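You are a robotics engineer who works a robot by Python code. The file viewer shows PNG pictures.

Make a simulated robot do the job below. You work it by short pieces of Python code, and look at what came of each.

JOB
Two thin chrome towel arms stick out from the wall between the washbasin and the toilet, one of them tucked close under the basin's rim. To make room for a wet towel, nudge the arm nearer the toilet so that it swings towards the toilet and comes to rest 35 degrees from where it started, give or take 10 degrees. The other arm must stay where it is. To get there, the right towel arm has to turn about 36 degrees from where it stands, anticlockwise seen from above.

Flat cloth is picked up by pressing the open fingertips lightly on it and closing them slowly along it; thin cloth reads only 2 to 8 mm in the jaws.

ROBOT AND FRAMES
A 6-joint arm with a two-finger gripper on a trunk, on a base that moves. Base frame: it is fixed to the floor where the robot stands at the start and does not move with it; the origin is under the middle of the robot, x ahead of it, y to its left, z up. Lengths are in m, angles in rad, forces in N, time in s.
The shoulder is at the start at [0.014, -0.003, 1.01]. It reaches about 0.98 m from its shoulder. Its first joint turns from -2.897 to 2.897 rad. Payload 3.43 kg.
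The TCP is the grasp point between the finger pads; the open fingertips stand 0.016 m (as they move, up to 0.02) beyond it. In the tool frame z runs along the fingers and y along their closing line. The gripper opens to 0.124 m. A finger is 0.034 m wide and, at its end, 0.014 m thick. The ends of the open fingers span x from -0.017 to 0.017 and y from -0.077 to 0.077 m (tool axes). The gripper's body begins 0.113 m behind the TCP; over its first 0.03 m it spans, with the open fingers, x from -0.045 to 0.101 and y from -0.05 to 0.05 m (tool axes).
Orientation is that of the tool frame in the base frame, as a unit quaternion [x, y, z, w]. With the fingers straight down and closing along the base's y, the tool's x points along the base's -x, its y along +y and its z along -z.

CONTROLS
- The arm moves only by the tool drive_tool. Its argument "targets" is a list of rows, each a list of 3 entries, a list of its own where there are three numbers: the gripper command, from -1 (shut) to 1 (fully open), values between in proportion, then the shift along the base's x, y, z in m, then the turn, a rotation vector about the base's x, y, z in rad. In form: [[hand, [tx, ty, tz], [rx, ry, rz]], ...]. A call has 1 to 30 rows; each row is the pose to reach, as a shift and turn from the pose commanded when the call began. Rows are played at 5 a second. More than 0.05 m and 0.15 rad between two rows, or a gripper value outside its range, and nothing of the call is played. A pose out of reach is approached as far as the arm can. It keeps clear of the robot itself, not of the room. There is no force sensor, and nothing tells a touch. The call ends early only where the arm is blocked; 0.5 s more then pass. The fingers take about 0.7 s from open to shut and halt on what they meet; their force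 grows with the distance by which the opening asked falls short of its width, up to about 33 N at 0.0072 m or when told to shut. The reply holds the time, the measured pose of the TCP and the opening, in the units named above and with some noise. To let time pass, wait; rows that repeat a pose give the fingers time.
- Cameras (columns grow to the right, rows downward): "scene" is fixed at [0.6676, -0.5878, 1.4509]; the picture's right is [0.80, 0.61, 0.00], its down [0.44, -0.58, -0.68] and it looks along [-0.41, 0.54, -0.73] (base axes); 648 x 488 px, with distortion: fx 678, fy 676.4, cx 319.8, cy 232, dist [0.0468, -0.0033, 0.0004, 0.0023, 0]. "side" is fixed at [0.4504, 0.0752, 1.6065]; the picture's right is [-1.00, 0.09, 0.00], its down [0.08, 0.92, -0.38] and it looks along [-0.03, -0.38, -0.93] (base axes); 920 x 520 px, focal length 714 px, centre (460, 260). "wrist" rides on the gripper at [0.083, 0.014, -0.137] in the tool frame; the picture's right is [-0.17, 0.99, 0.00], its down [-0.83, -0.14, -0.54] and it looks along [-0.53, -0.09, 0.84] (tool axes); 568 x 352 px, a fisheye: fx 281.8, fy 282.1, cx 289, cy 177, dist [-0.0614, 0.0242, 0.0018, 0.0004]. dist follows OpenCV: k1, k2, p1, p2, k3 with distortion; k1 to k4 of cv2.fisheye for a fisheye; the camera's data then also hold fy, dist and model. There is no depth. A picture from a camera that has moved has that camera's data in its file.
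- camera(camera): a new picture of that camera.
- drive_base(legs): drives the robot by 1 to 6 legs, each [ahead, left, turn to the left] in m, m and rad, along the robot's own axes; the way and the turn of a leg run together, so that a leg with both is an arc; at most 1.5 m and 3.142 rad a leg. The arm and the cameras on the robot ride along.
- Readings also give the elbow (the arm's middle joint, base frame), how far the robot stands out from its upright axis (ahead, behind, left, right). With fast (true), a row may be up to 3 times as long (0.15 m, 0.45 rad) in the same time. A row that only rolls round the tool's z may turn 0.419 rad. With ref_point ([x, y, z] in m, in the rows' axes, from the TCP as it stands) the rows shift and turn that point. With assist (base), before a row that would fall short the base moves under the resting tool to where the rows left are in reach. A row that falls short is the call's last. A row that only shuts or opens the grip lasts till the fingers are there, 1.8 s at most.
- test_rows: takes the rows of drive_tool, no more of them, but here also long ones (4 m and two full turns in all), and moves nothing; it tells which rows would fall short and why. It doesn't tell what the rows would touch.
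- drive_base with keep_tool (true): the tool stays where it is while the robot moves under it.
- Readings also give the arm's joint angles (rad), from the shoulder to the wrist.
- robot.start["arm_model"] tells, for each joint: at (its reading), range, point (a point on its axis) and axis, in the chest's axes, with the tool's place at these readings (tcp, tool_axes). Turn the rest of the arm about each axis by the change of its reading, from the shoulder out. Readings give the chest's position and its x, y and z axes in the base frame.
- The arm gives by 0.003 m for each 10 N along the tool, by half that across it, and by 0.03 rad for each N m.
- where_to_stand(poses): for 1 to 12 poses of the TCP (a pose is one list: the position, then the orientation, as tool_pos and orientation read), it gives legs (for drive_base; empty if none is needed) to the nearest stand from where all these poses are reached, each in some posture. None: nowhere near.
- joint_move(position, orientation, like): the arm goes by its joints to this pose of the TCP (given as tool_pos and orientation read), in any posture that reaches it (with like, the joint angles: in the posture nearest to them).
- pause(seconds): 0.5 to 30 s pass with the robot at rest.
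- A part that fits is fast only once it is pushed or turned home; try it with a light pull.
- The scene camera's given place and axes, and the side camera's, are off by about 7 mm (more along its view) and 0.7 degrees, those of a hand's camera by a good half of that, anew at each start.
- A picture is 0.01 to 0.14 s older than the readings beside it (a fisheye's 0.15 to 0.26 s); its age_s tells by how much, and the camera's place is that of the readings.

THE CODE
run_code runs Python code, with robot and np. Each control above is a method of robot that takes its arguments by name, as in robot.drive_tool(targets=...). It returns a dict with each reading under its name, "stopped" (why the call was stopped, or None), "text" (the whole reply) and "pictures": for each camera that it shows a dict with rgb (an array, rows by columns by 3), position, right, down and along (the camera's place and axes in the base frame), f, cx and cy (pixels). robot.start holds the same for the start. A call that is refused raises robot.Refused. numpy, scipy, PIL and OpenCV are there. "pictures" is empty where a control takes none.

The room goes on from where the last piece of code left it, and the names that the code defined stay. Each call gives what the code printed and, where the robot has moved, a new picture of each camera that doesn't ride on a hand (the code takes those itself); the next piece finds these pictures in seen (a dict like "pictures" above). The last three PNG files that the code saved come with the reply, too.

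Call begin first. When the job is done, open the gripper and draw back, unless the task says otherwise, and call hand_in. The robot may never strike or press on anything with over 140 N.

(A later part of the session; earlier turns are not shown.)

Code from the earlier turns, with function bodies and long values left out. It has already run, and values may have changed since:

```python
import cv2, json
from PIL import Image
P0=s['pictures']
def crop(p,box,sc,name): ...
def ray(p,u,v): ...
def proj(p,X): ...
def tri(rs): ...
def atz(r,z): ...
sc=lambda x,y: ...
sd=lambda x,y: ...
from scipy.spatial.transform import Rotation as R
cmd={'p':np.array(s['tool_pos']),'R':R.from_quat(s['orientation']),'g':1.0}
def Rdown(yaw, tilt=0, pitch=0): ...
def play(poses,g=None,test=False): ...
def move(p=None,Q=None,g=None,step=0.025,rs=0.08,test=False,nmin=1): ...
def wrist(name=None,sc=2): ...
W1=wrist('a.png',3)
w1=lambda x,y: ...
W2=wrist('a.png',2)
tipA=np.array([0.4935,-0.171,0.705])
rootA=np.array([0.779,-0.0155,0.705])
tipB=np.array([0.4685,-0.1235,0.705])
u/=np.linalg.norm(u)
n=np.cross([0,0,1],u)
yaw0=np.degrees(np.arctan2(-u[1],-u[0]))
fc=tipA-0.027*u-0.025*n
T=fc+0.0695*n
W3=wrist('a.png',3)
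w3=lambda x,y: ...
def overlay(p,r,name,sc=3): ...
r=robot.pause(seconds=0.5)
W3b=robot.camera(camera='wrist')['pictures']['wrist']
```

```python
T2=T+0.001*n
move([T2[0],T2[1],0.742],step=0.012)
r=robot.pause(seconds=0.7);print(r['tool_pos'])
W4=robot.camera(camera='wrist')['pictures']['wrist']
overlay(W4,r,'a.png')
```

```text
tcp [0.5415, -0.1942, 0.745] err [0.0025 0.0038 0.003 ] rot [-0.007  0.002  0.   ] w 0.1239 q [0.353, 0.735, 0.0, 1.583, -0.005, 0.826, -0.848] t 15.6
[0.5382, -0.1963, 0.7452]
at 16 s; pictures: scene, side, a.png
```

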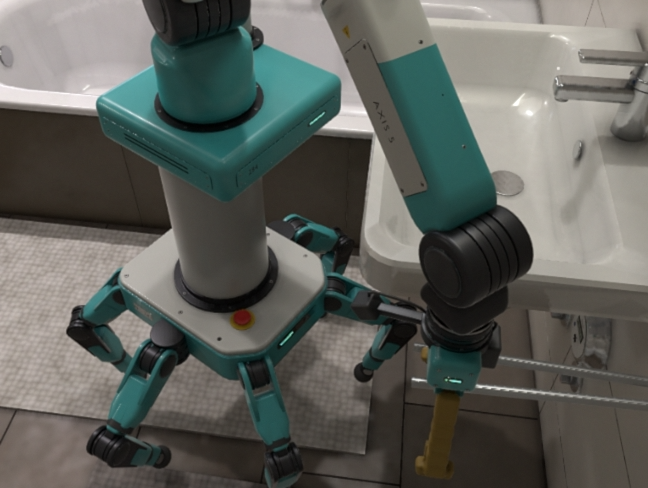

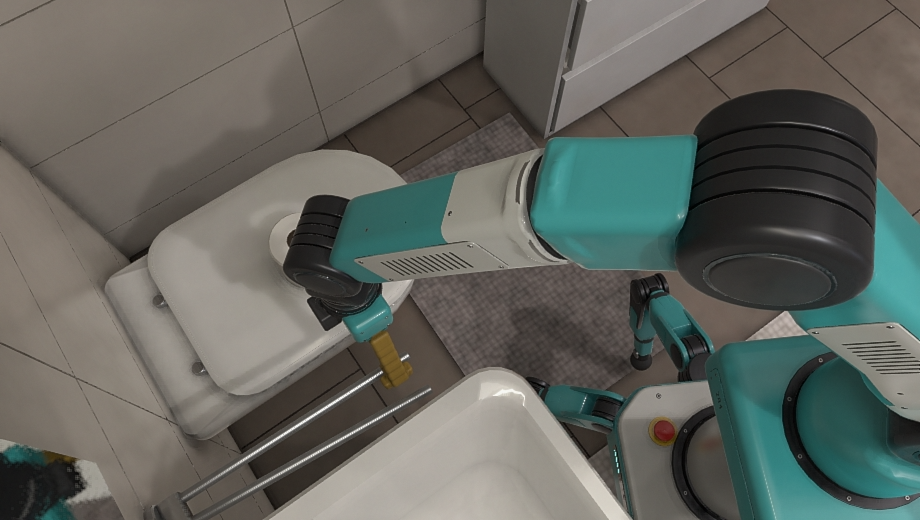

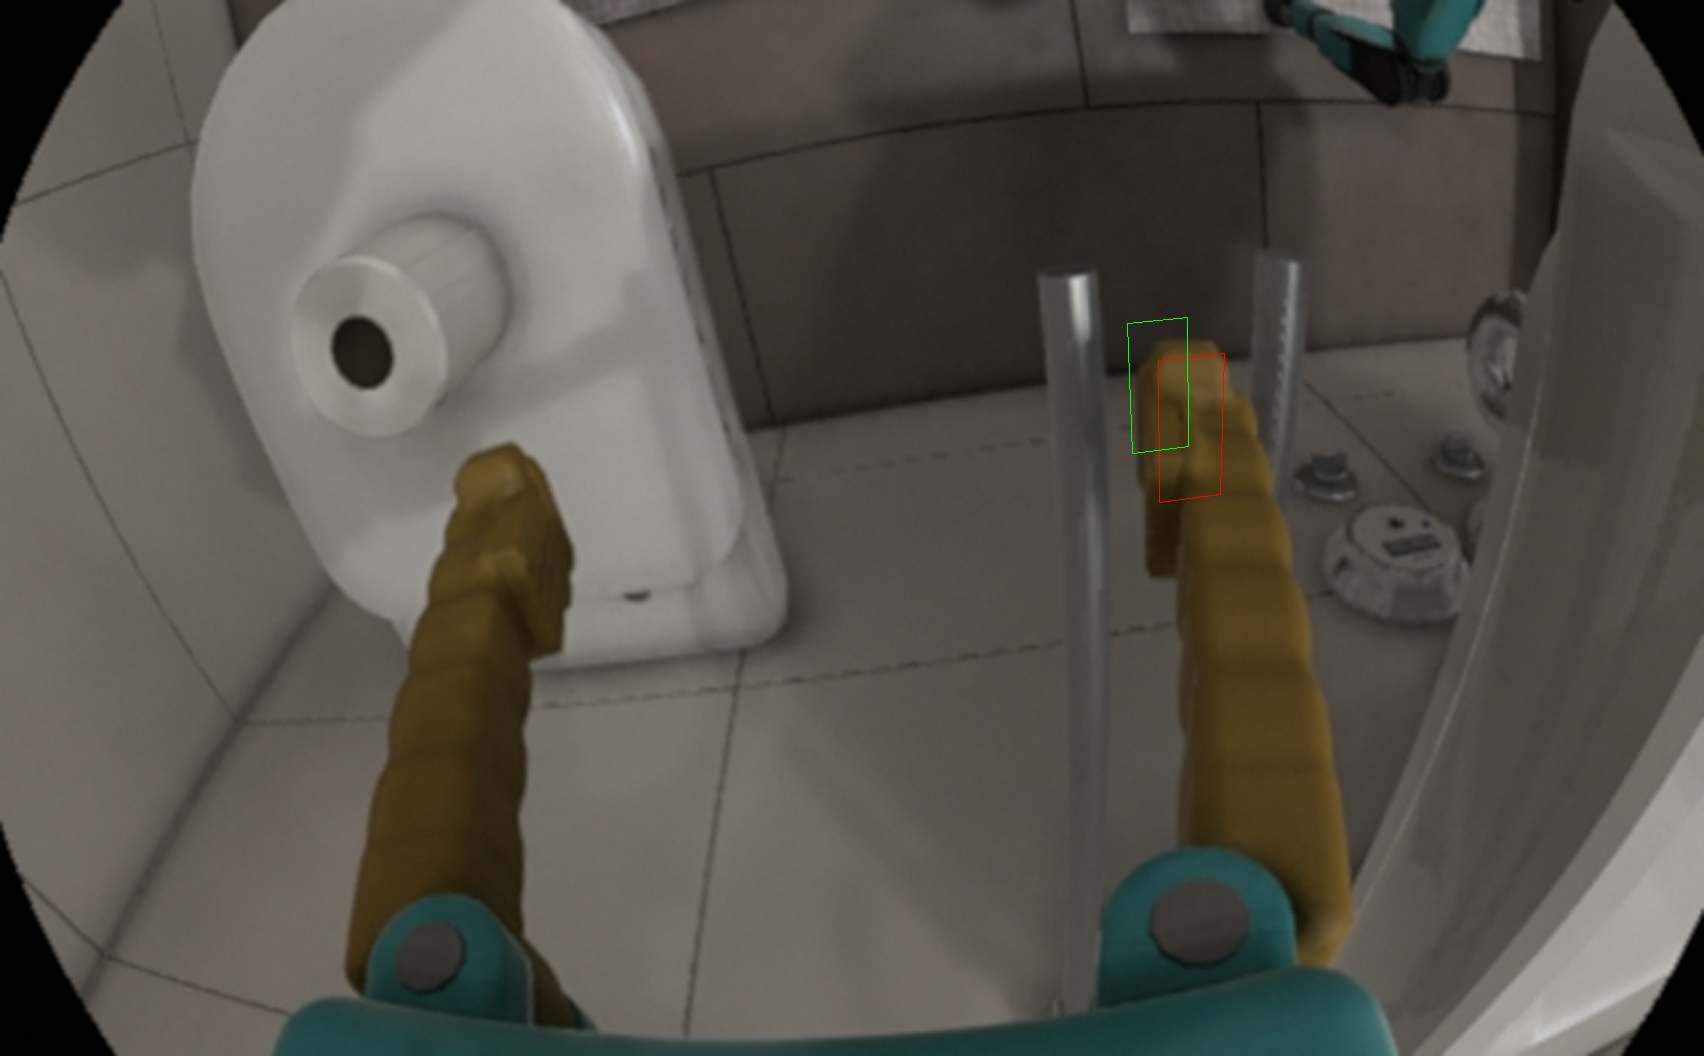

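```python
T3=T
move([T3[0],T3[1],0.697],step=0.008)
r=robot.pause(seconds=0.7);print(r['tool_pos'])
W5=robot.camera(camera='wrist')['pictures']['wrist']
overlay(W5,r,'a.png')
```

```text
tcp [0.5367, -0.1928, 0.6999] err [-0.0018  0.0044  0.0029] rot [-0.006  0.     0.   ] w 0.1239 q [0.346, 0.805, 0.0, 1.6, -0.009, 0.735, -0.838] t 18.3
[0.5468, -0.1965, 0.7013]
at 19 s; pictures: scene, side, a.png
```

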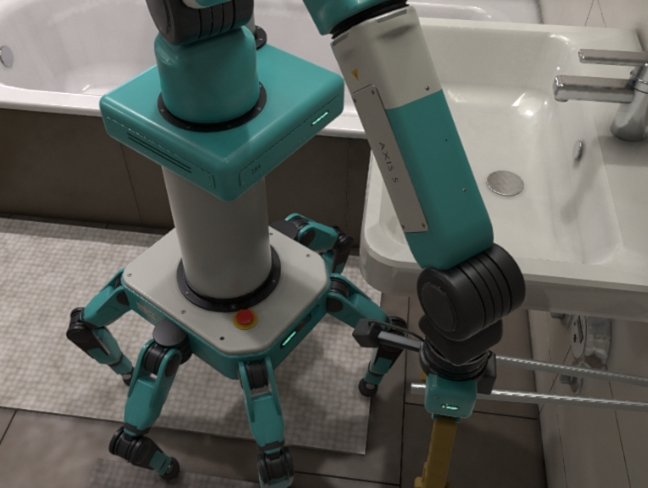

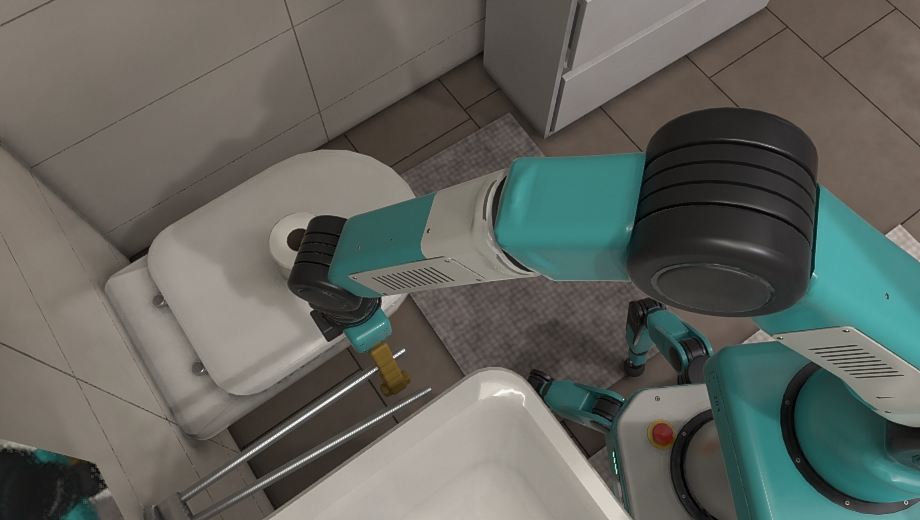

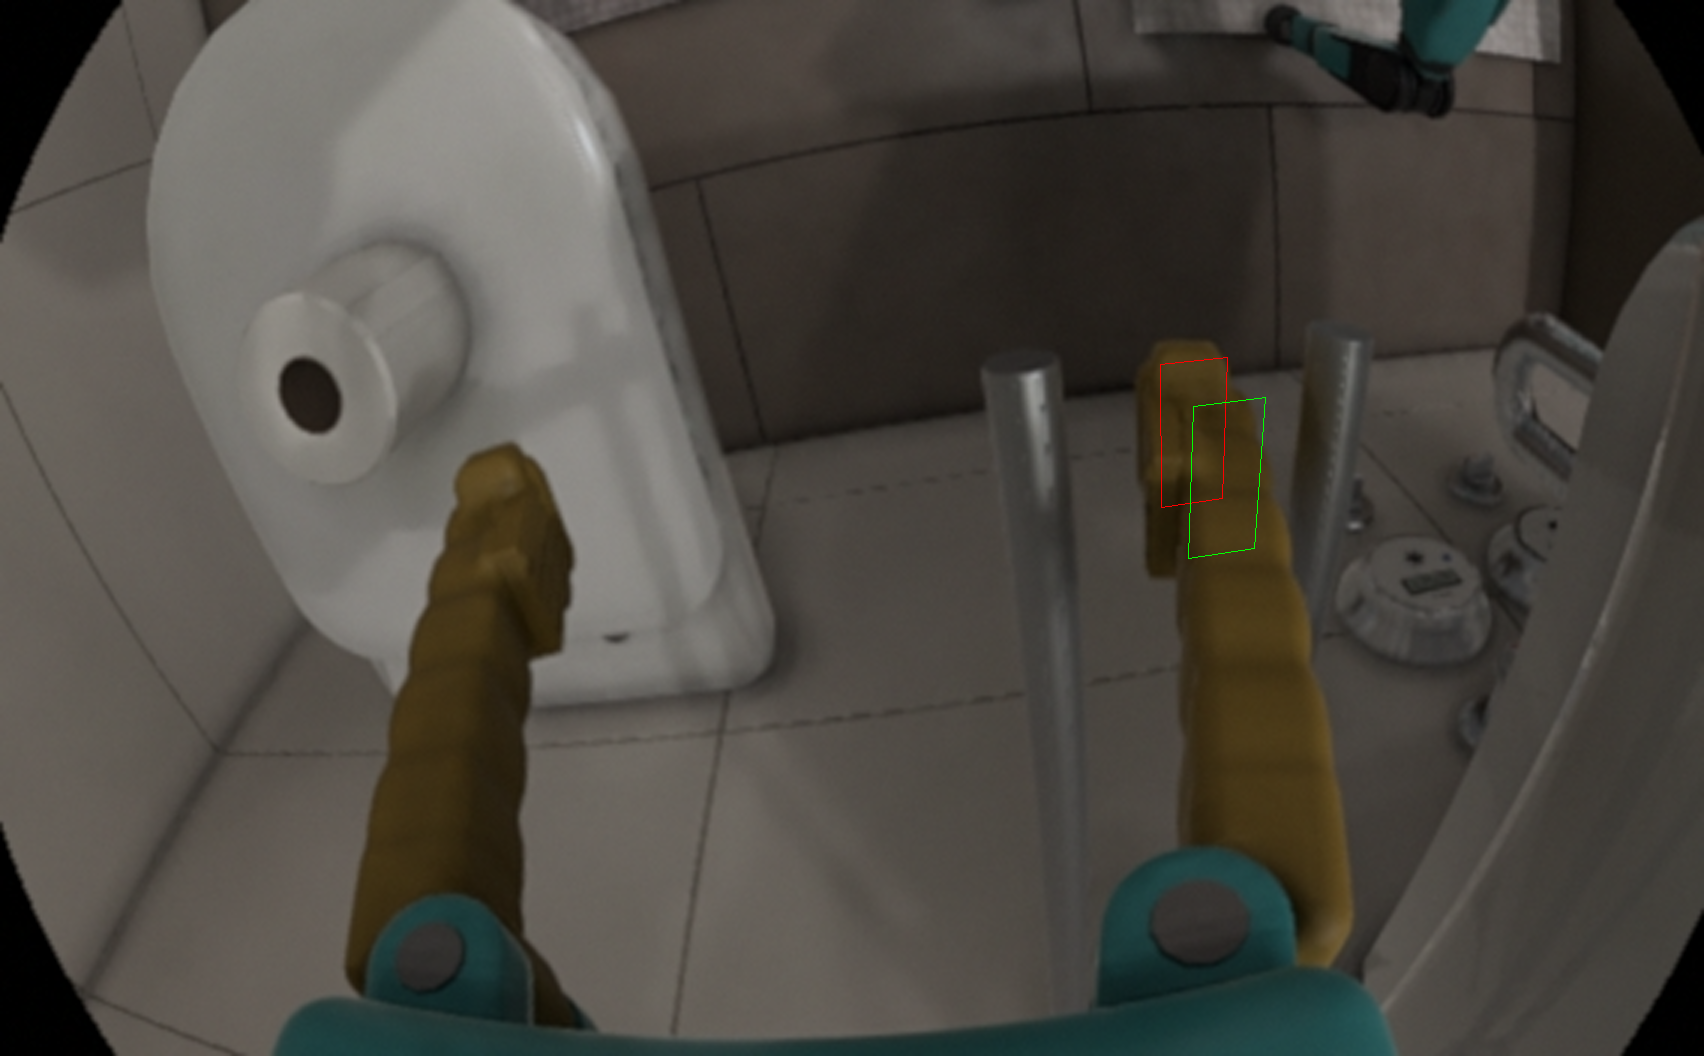

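```python
piv=np.array([0.787,-0.011,0.697]); Tb=np.array([T[0],T[1],0.697]); Rb=cmd['R']
def arcpose(a):
    Z=R.from_euler('z',a,degrees=True)
    inward=min(max(a,0)/10,1)*0.012
    return piv+Z.apply(Tb-inward*u-piv),Z*Rb
print(play([arcpose(a) for a in np.linspace(2,39,20)],test=True)['text'])
r=play([arcpose(a) for a in np.linspace(0,17,26)[1:]])
r=robot.pause(seconds=1.0);print(r['tool_pos'])
W6=robot.camera(camera='wrist')['pictures']['wrist']
overlay(W6,r,'a.png',2)
```

```text
would fall short: row 17, 18, 19, 20 (row 17: the arm is stretched; short by 0.011 m and 0.035 rad; no clear posture reaches the last pose from here; it does with the base 0.1 m ahead and 0.0 to the left; it does with the tool turned by [-0.192, -0.489, 0.0] rad about the base axes; with assist the robot looks for a place from which the rows are in reach)
tcp [0.6114, -0.252, 0.7015] err [-0.0008  0.0011  0.0045] rot [-0.004 -0.002  0.004] w 0.1239 q [0.393, 1.049, 0.0, 1.124, -0.005, 0.965, -1.185] t 24.7
[0.6167, -0.2564, 0.6991]
at 26 s; pictures: scene, side, a.png
```

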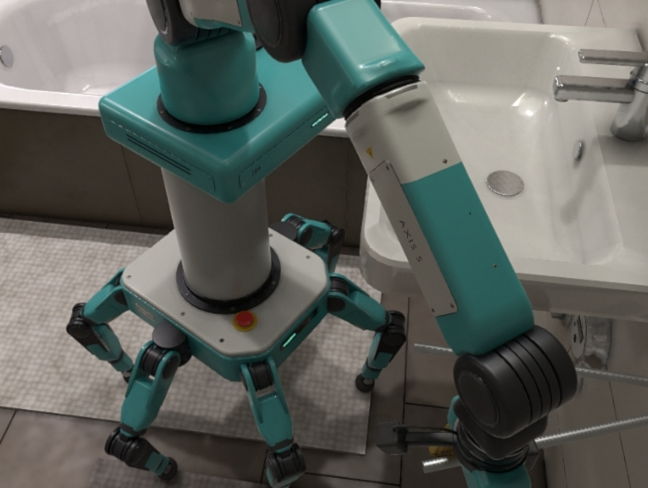

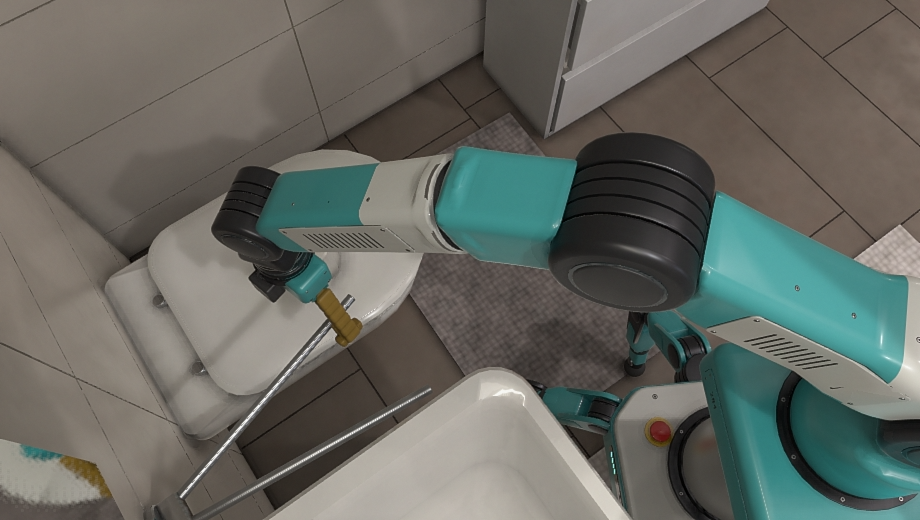

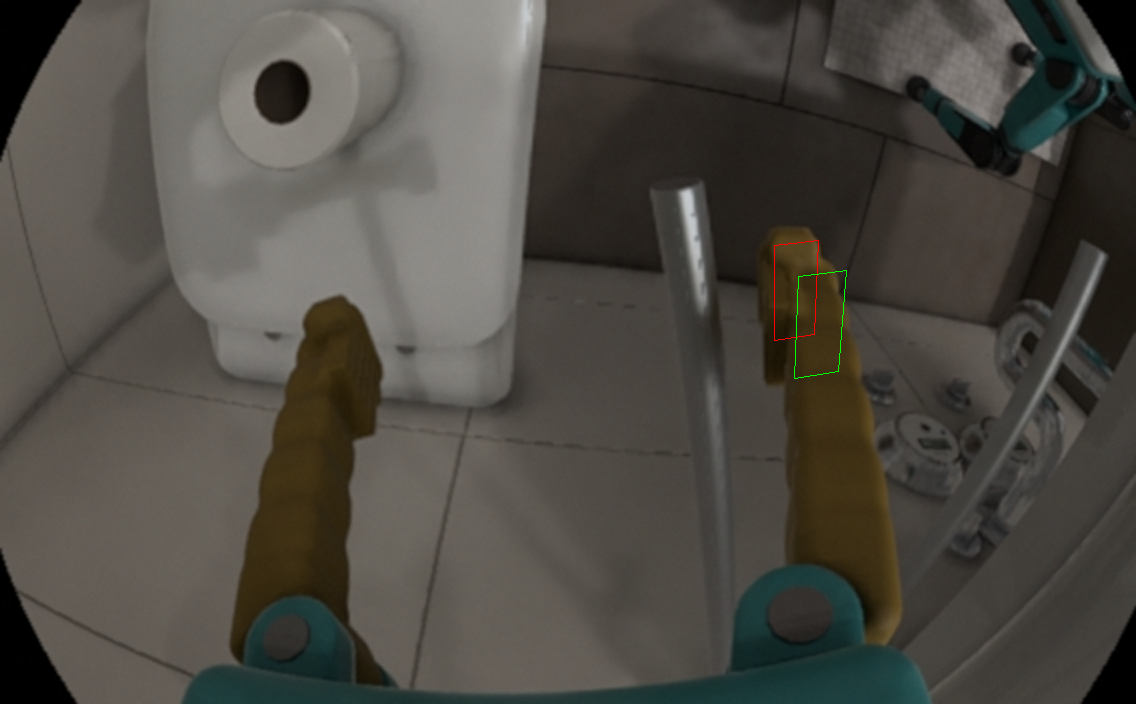

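```python
def ang(p1,p2,cam,z=0.705):
    a=atz(ray(cam,*p1),z);b=atz(ray(cam,*p2),z);d=b-a
    return np.degrees(np.arctan2(d[1],d[0])),a.round(4),b.round(4)
print('start',ang((407.5,354.5),(180.8,497.5),P0['side']))
print('now',ang((352,297),(181,497),seen['side']))
crop(seen['side'],(120,270,460,520),4,'a.png')
def arcpose2(a,tilt):
    p,Q=arcpose(a)
    c=p+Q.apply([0,0.062,0])
    Q2=Q*R.from_euler('x',tilt,degrees=True)
    return c-Q2.apply([0,0.062,0]),Q2
p,Q=arcpose2(34,14);print(p,Q.apply([0,0,1]))
print(play([arcpose2(a,t) for a,t in zip(np.linspace(17,38,20),np.linspace(0,14,20))],test=True)['text'])
```

```text
start (np.float64(28.21840971119055), array([ 0.4968, -0.1674,  0.705 ]), array([ 0.7787, -0.0161,  0.705 ]))
now (np.float64(47.96162867276463), array([ 0.5657, -0.2526,  0.705 ]), array([ 0.7785, -0.0166,  0.705 ]))
[ 0.68897531 -0.29279975  0.71199916] [ 0.21473396 -0.111425   -0.97029573]
every row is in reach
at 26 s; pictures: scene, side, a.png
```

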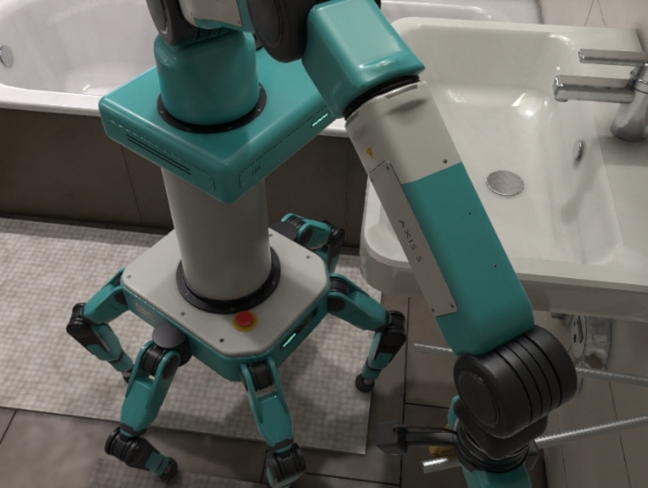

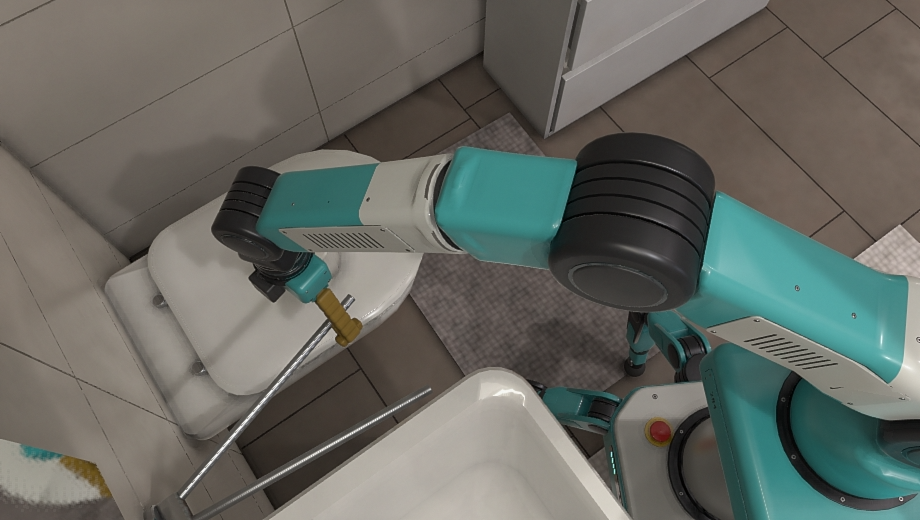

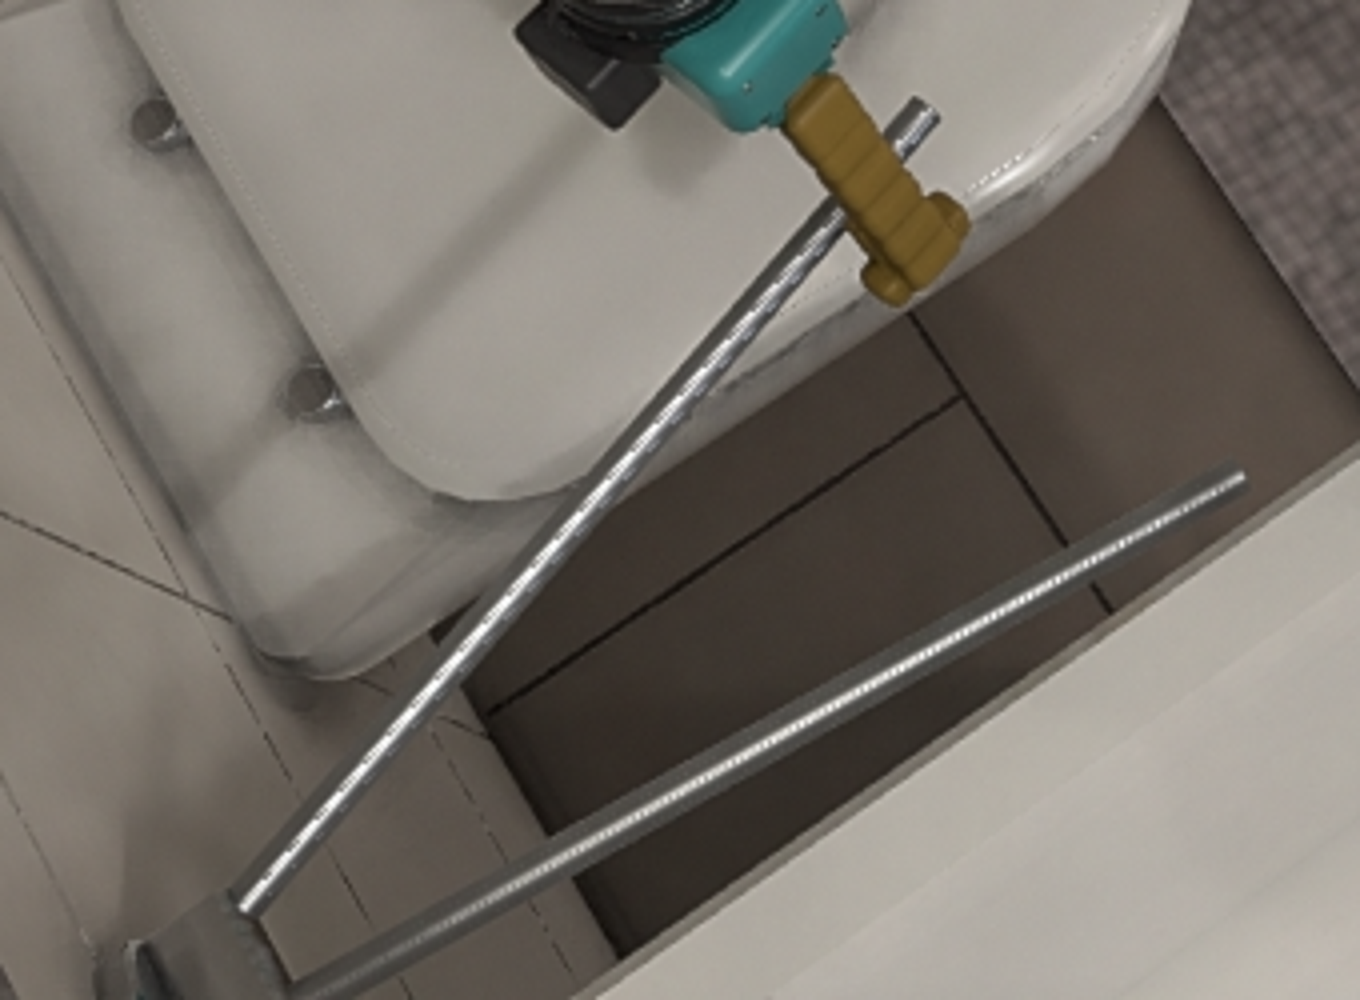

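```python
r=play([arcpose2(a,t) for a,t in zip(np.linspace(17,29,26)[1:],np.linspace(0,11,26)[1:])])
r=robot.pause(seconds=1.5);print(r['tool_pos'])
W7=robot.camera(camera='wrist')['pictures']['wrist']
crop(W7,(0,0,568,352),2,'a.png')
S7=robot.camera(camera='side')['pictures']['side']
crop(S7,(120,240,460,520),4,'b.png')
```

```text
tcp [0.6648, -0.2821, 0.7114] err [-0.0006  0.0015  0.0026] rot [-0.002  0.004  0.004] w 0.1239 q [0.394, 1.073, 0.0, 1.063, -0.049, 0.819, -1.365] t 32.4
[0.6627, -0.2794, 0.7097]
at 34 s; pictures: scene, side, a.png, b.png
```

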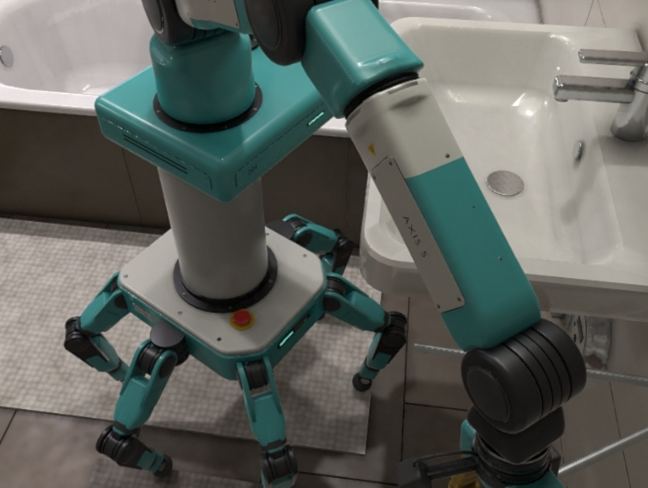

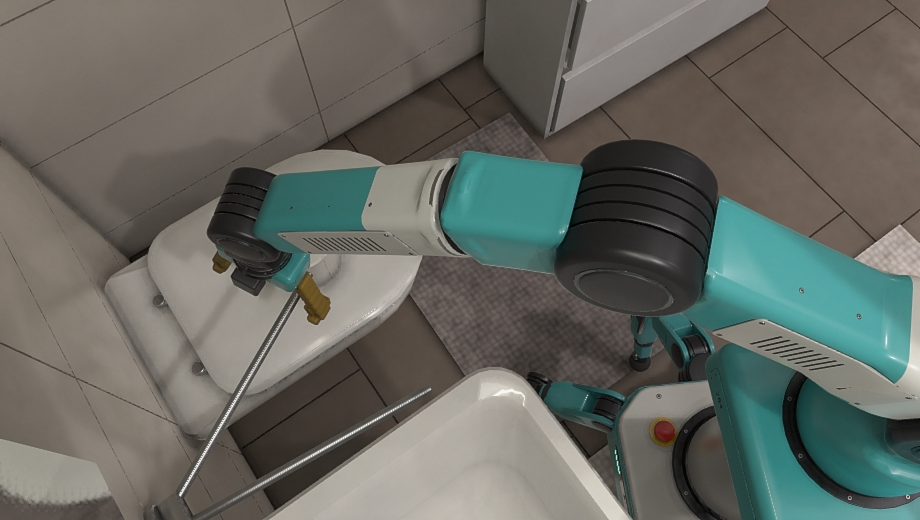

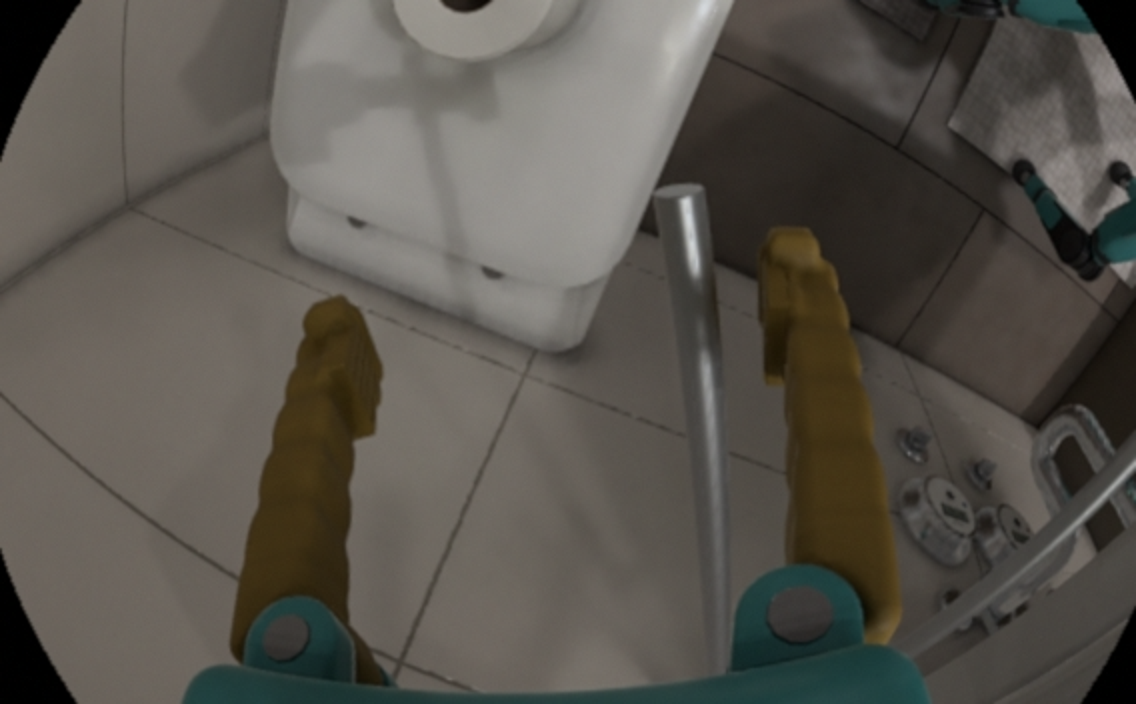

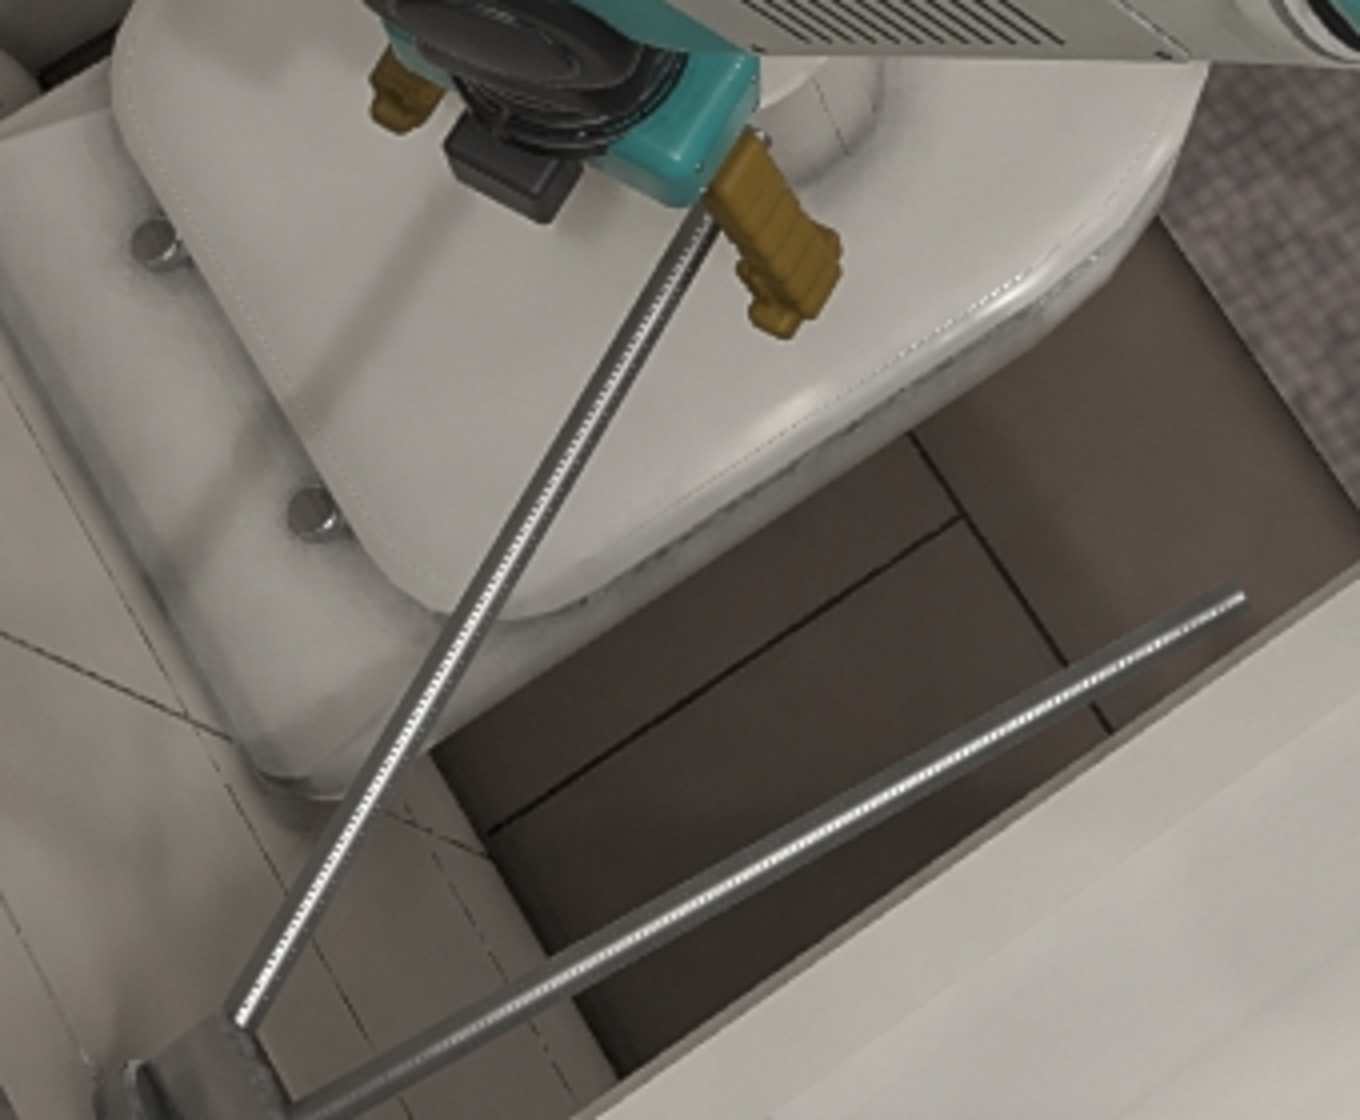

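```python
f=lambda x,y:(120+x/4-.5,240+y/4-.5)
a_now=ang(f(702,220),f(240,1020),S7)[0]-28.22;print('turned',a_now)
goal=29+(35.5-a_now);print(goal)
if 29<goal<36:
    r=play([arcpose2(a,t) for a,t in zip(np.linspace(29,goal,13)[1:],np.linspace(11,13,13)[1:])])
    r=robot.pause(seconds=1.0)
S8=robot.camera(camera='side')['pictures']['side']
crop(S8,(120,240,460,520),4,'b.png')
```

```text
turned 32.057294228090505
32.442705771909495
tcp [0.6847, -0.2828, 0.7121] err [0.0031 0.0074 0.0012] rot [-0.004  0.004  0.003] w 0.1239 q [0.389, 1.136, 0.0, 0.941, -0.038, 0.841, -1.431] t 36.8
at 38 s; pictures: scene, side, b.png
```

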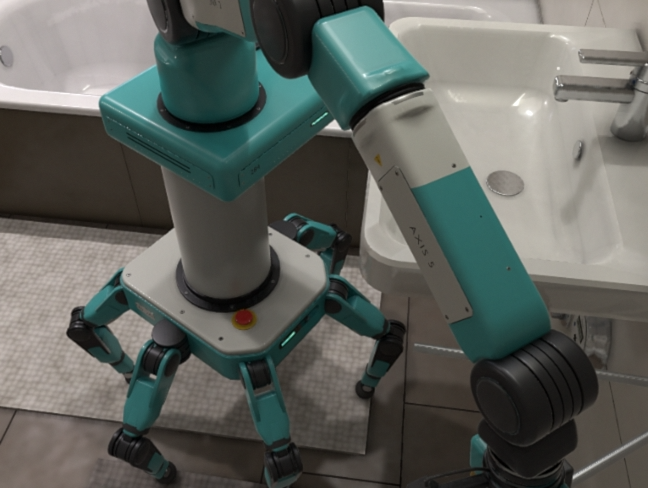

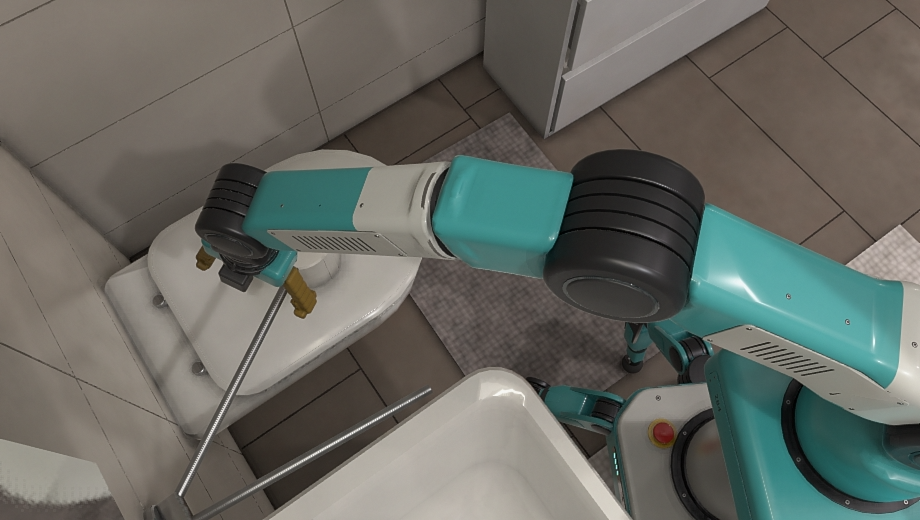

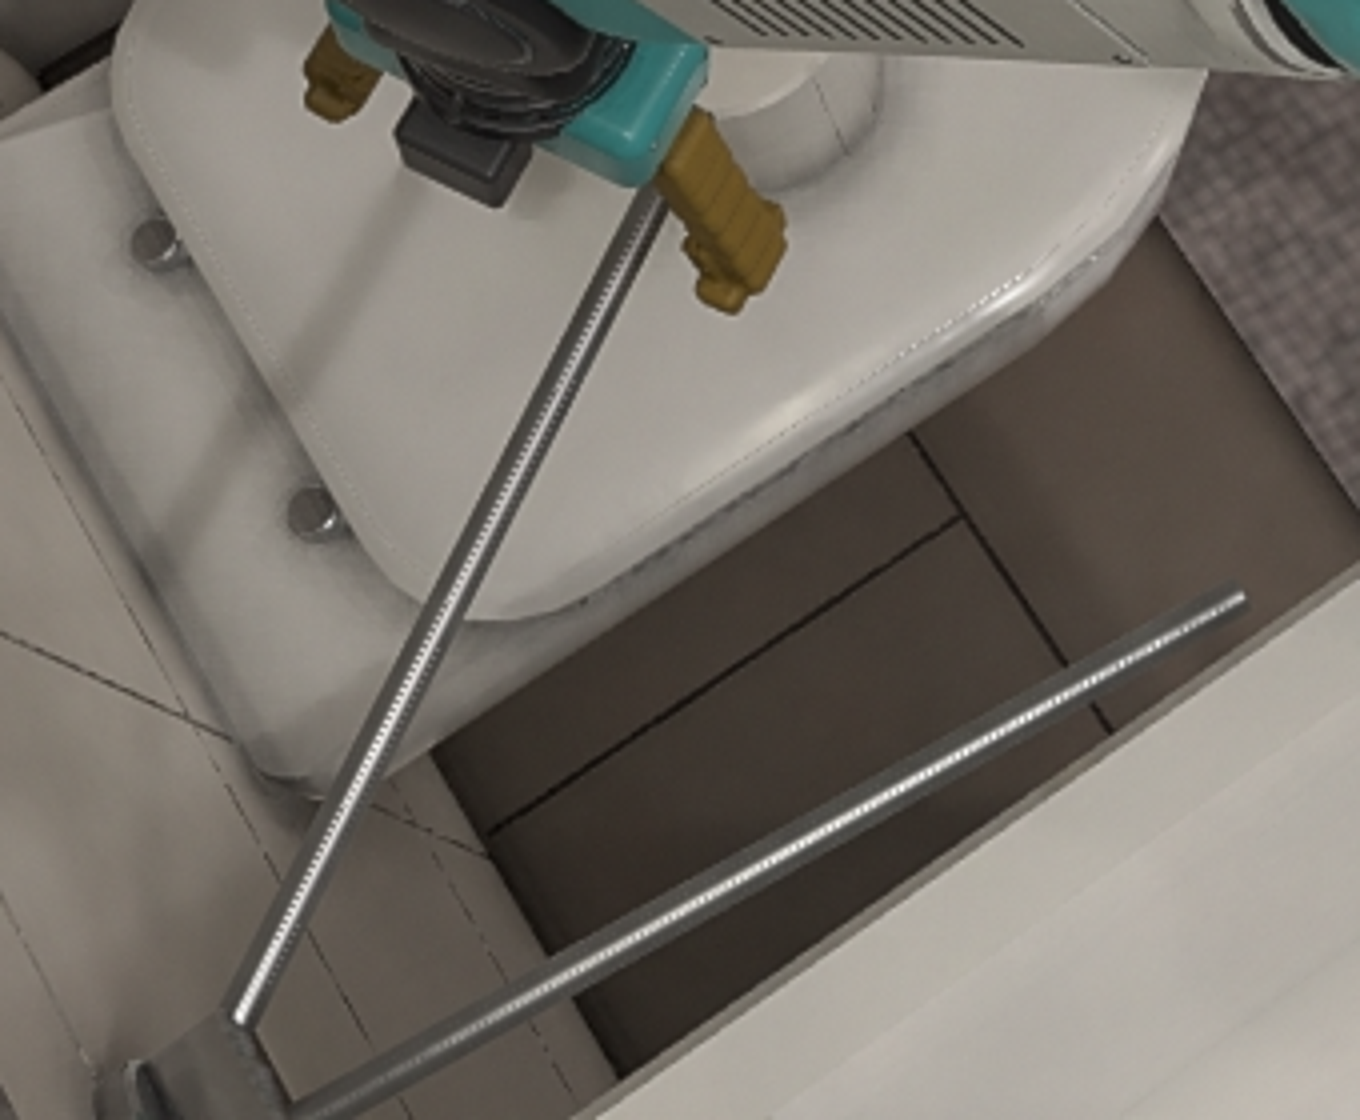

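```python
print('turned',ang(f(652,200),f(238,1020),S8)[0]-28.22)
Q=cmd['R']
move(cmd['p']+Q.apply([0,0.025,0]),step=0.006)
move(cmd['p']+np.array([-0.02,0.005,0.12]),step=0.015)
move([0.52,-0.30,0.97],Rdown(40))
r=move([0.36,-0.36,0.99],Rdown(30))
robot.pause(seconds=3)
S9=robot.camera(camera='side')['pictures']['side']
crop(S9,(120,240,460,520),4,'b.png')
W9=wrist('a.png',2)
```

```text
turned 35.785393709209586
tcp [0.6629, -0.2752, 0.7069] err [0.0026 0.0032 0.0016] rot [-0.002  0.001  0.004] w 0.1239 q [0.391, 1.038, 0.0, 1.145, -0.04, 0.731, -1.431] t 40.9
tcp [0.6432, -0.2724, 0.8285] err [0.0029 0.001  0.0032] rot [-0.002 -0.004  0.007] w 0.1239 q [0.393, 0.791, 0.0, 1.255, -0.035, 0.867, -1.44] t 43.4
tcp [0.5242, -0.2952, 0.9762] err [0.0042 0.0048 0.0062] rot [-0.003  0.001 -0.   ] w 0.1239 q [0.525, 0.545, 0.0, 1.243, 0.0, 1.353, -1.222] t 45.7
tcp [0.3639, -0.3552, 0.9936] err [0.0039 0.0048 0.0036] rot [-0.001 -0.004 -0.002] w 0.1239 q [0.794, 0.244, 0.0, 1.625, 0.002, 1.271, -1.314] t 47.6
at 51 s; pictures: scene, side, b.png, a.png
```

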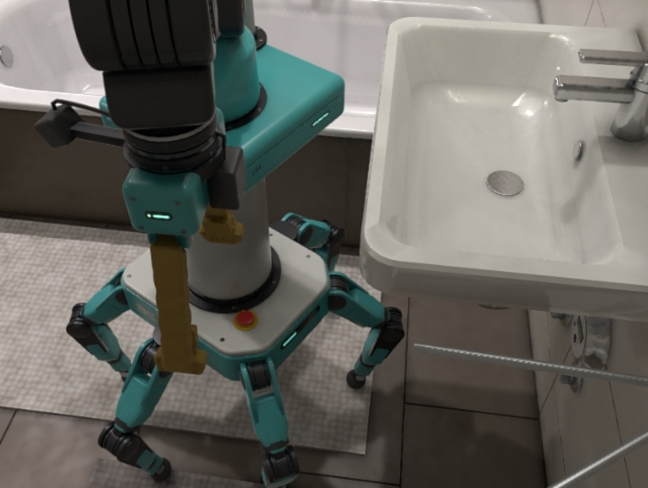

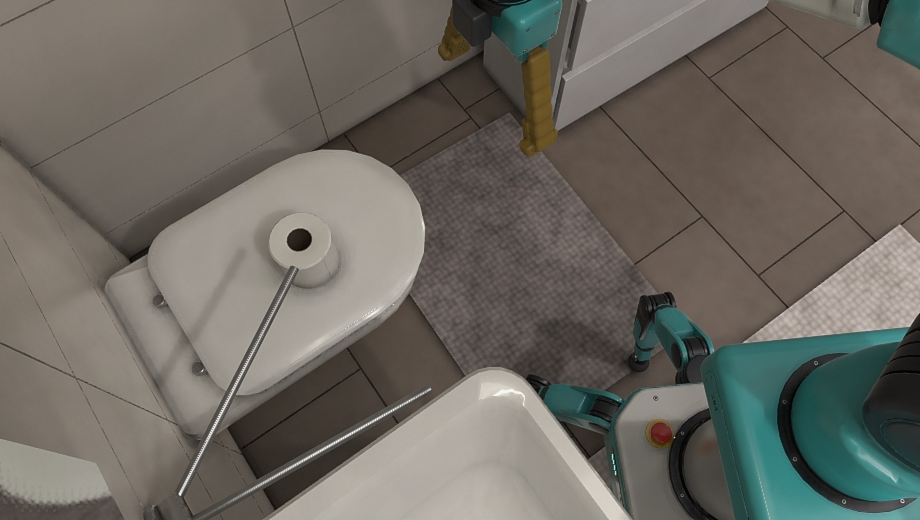

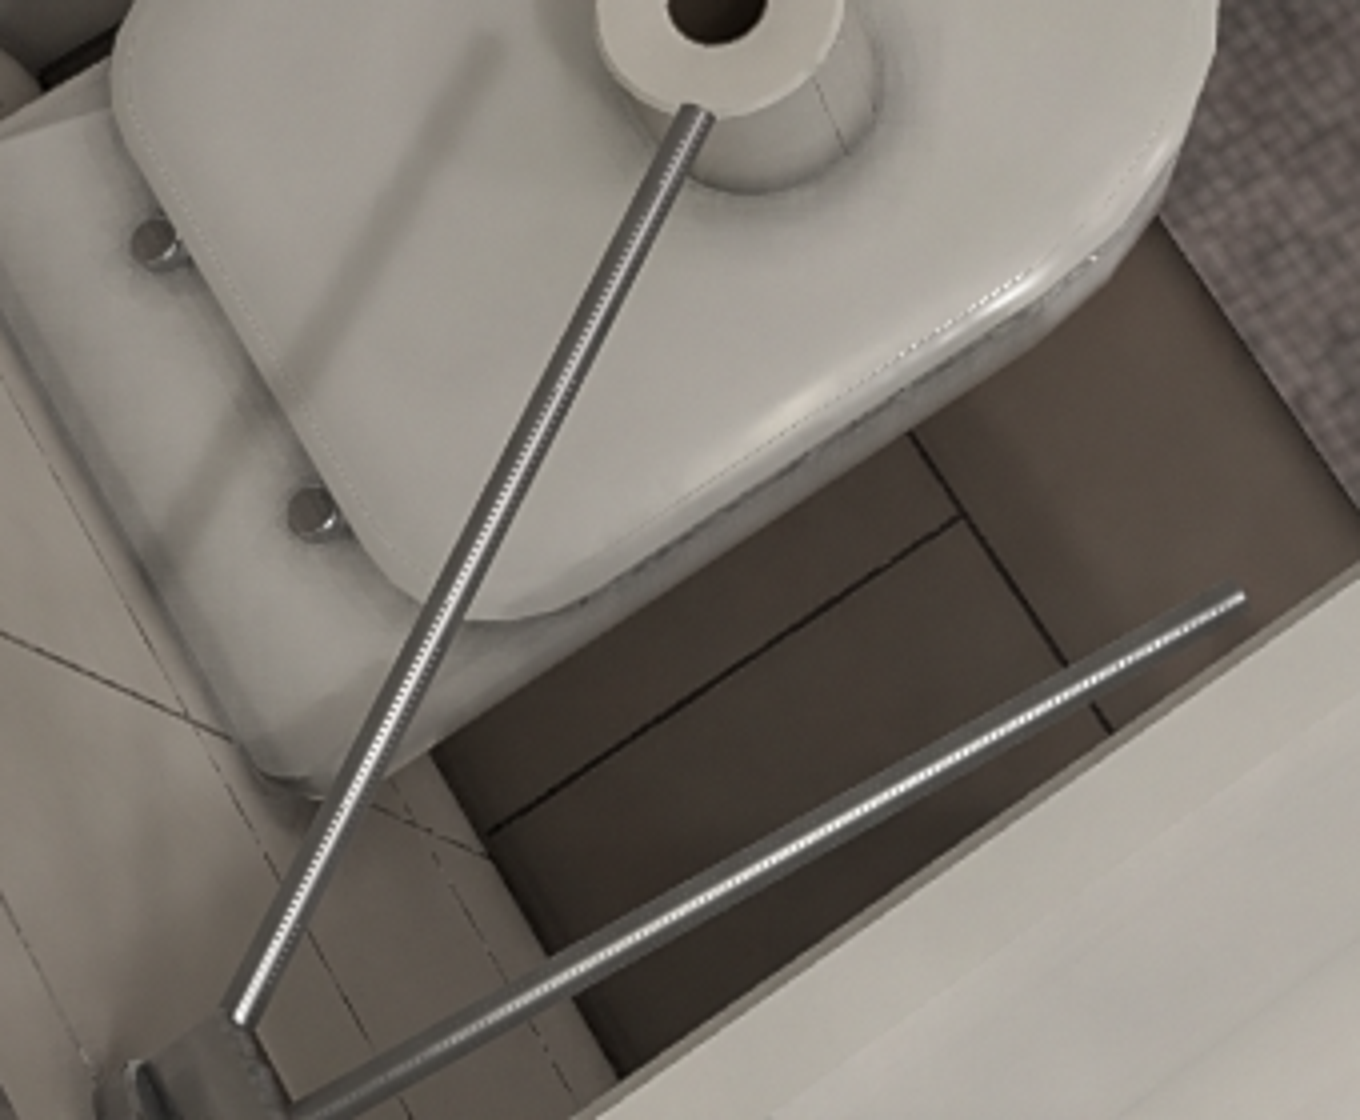

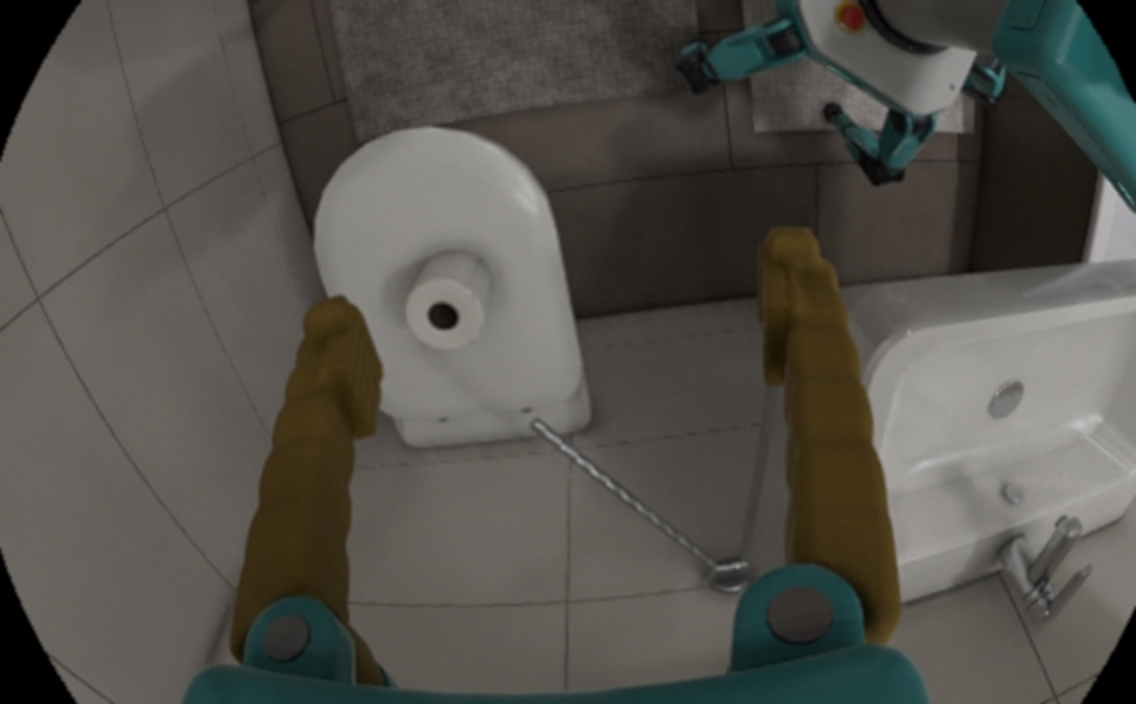

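```python
print('A turned (side)',ang(f(699,108),f(238,1020),S9)[0]-28.22)
print('A turned (wrist)',ang((267.5,211.5),(357,282),W9)[0]-ang(((993.5)/3-.5,328.5/3-.5),(1023.5/3-.5,783.5/3-.5),W1)[0])
g=lambda x,y:(120+x/4-.5,330+y/4-.5)
print('B start/now',ang(g(1242,238),g(295,757),P0['side'])[0],ang(f(1242,598),f(295,1117),S9)[0])
im=cv2.addWeighted(P0['side']['rgb'],.5,S9['rgb'],.5,0);crop({'rgb':im},(120,200,460,520),3,'a.png')
```

```text
A turned (side) 35.75364878728696
A turned (wrist) 33.154558622378886
B start/now 23.94243244065353 23.94243244065353
at 51 s; pictures: a.png
```

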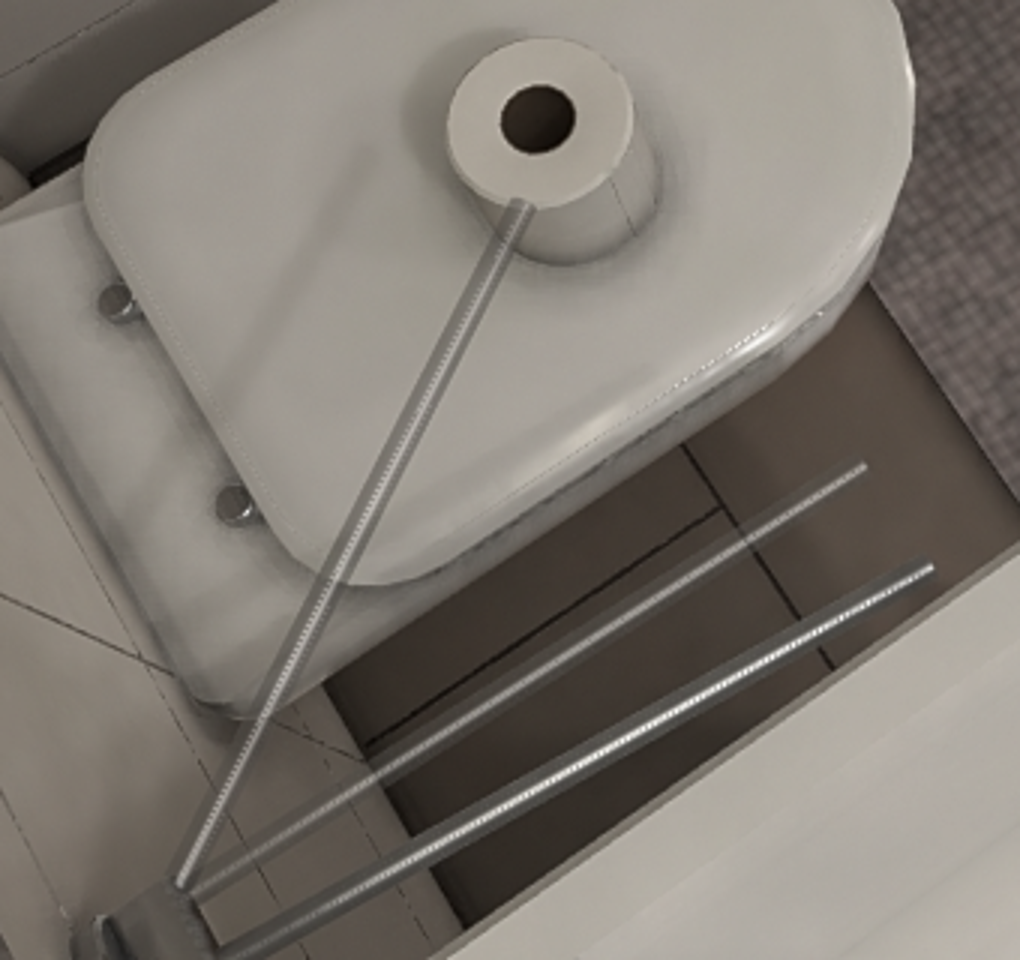

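Request:
hand_in()

```text
Handed in.
```

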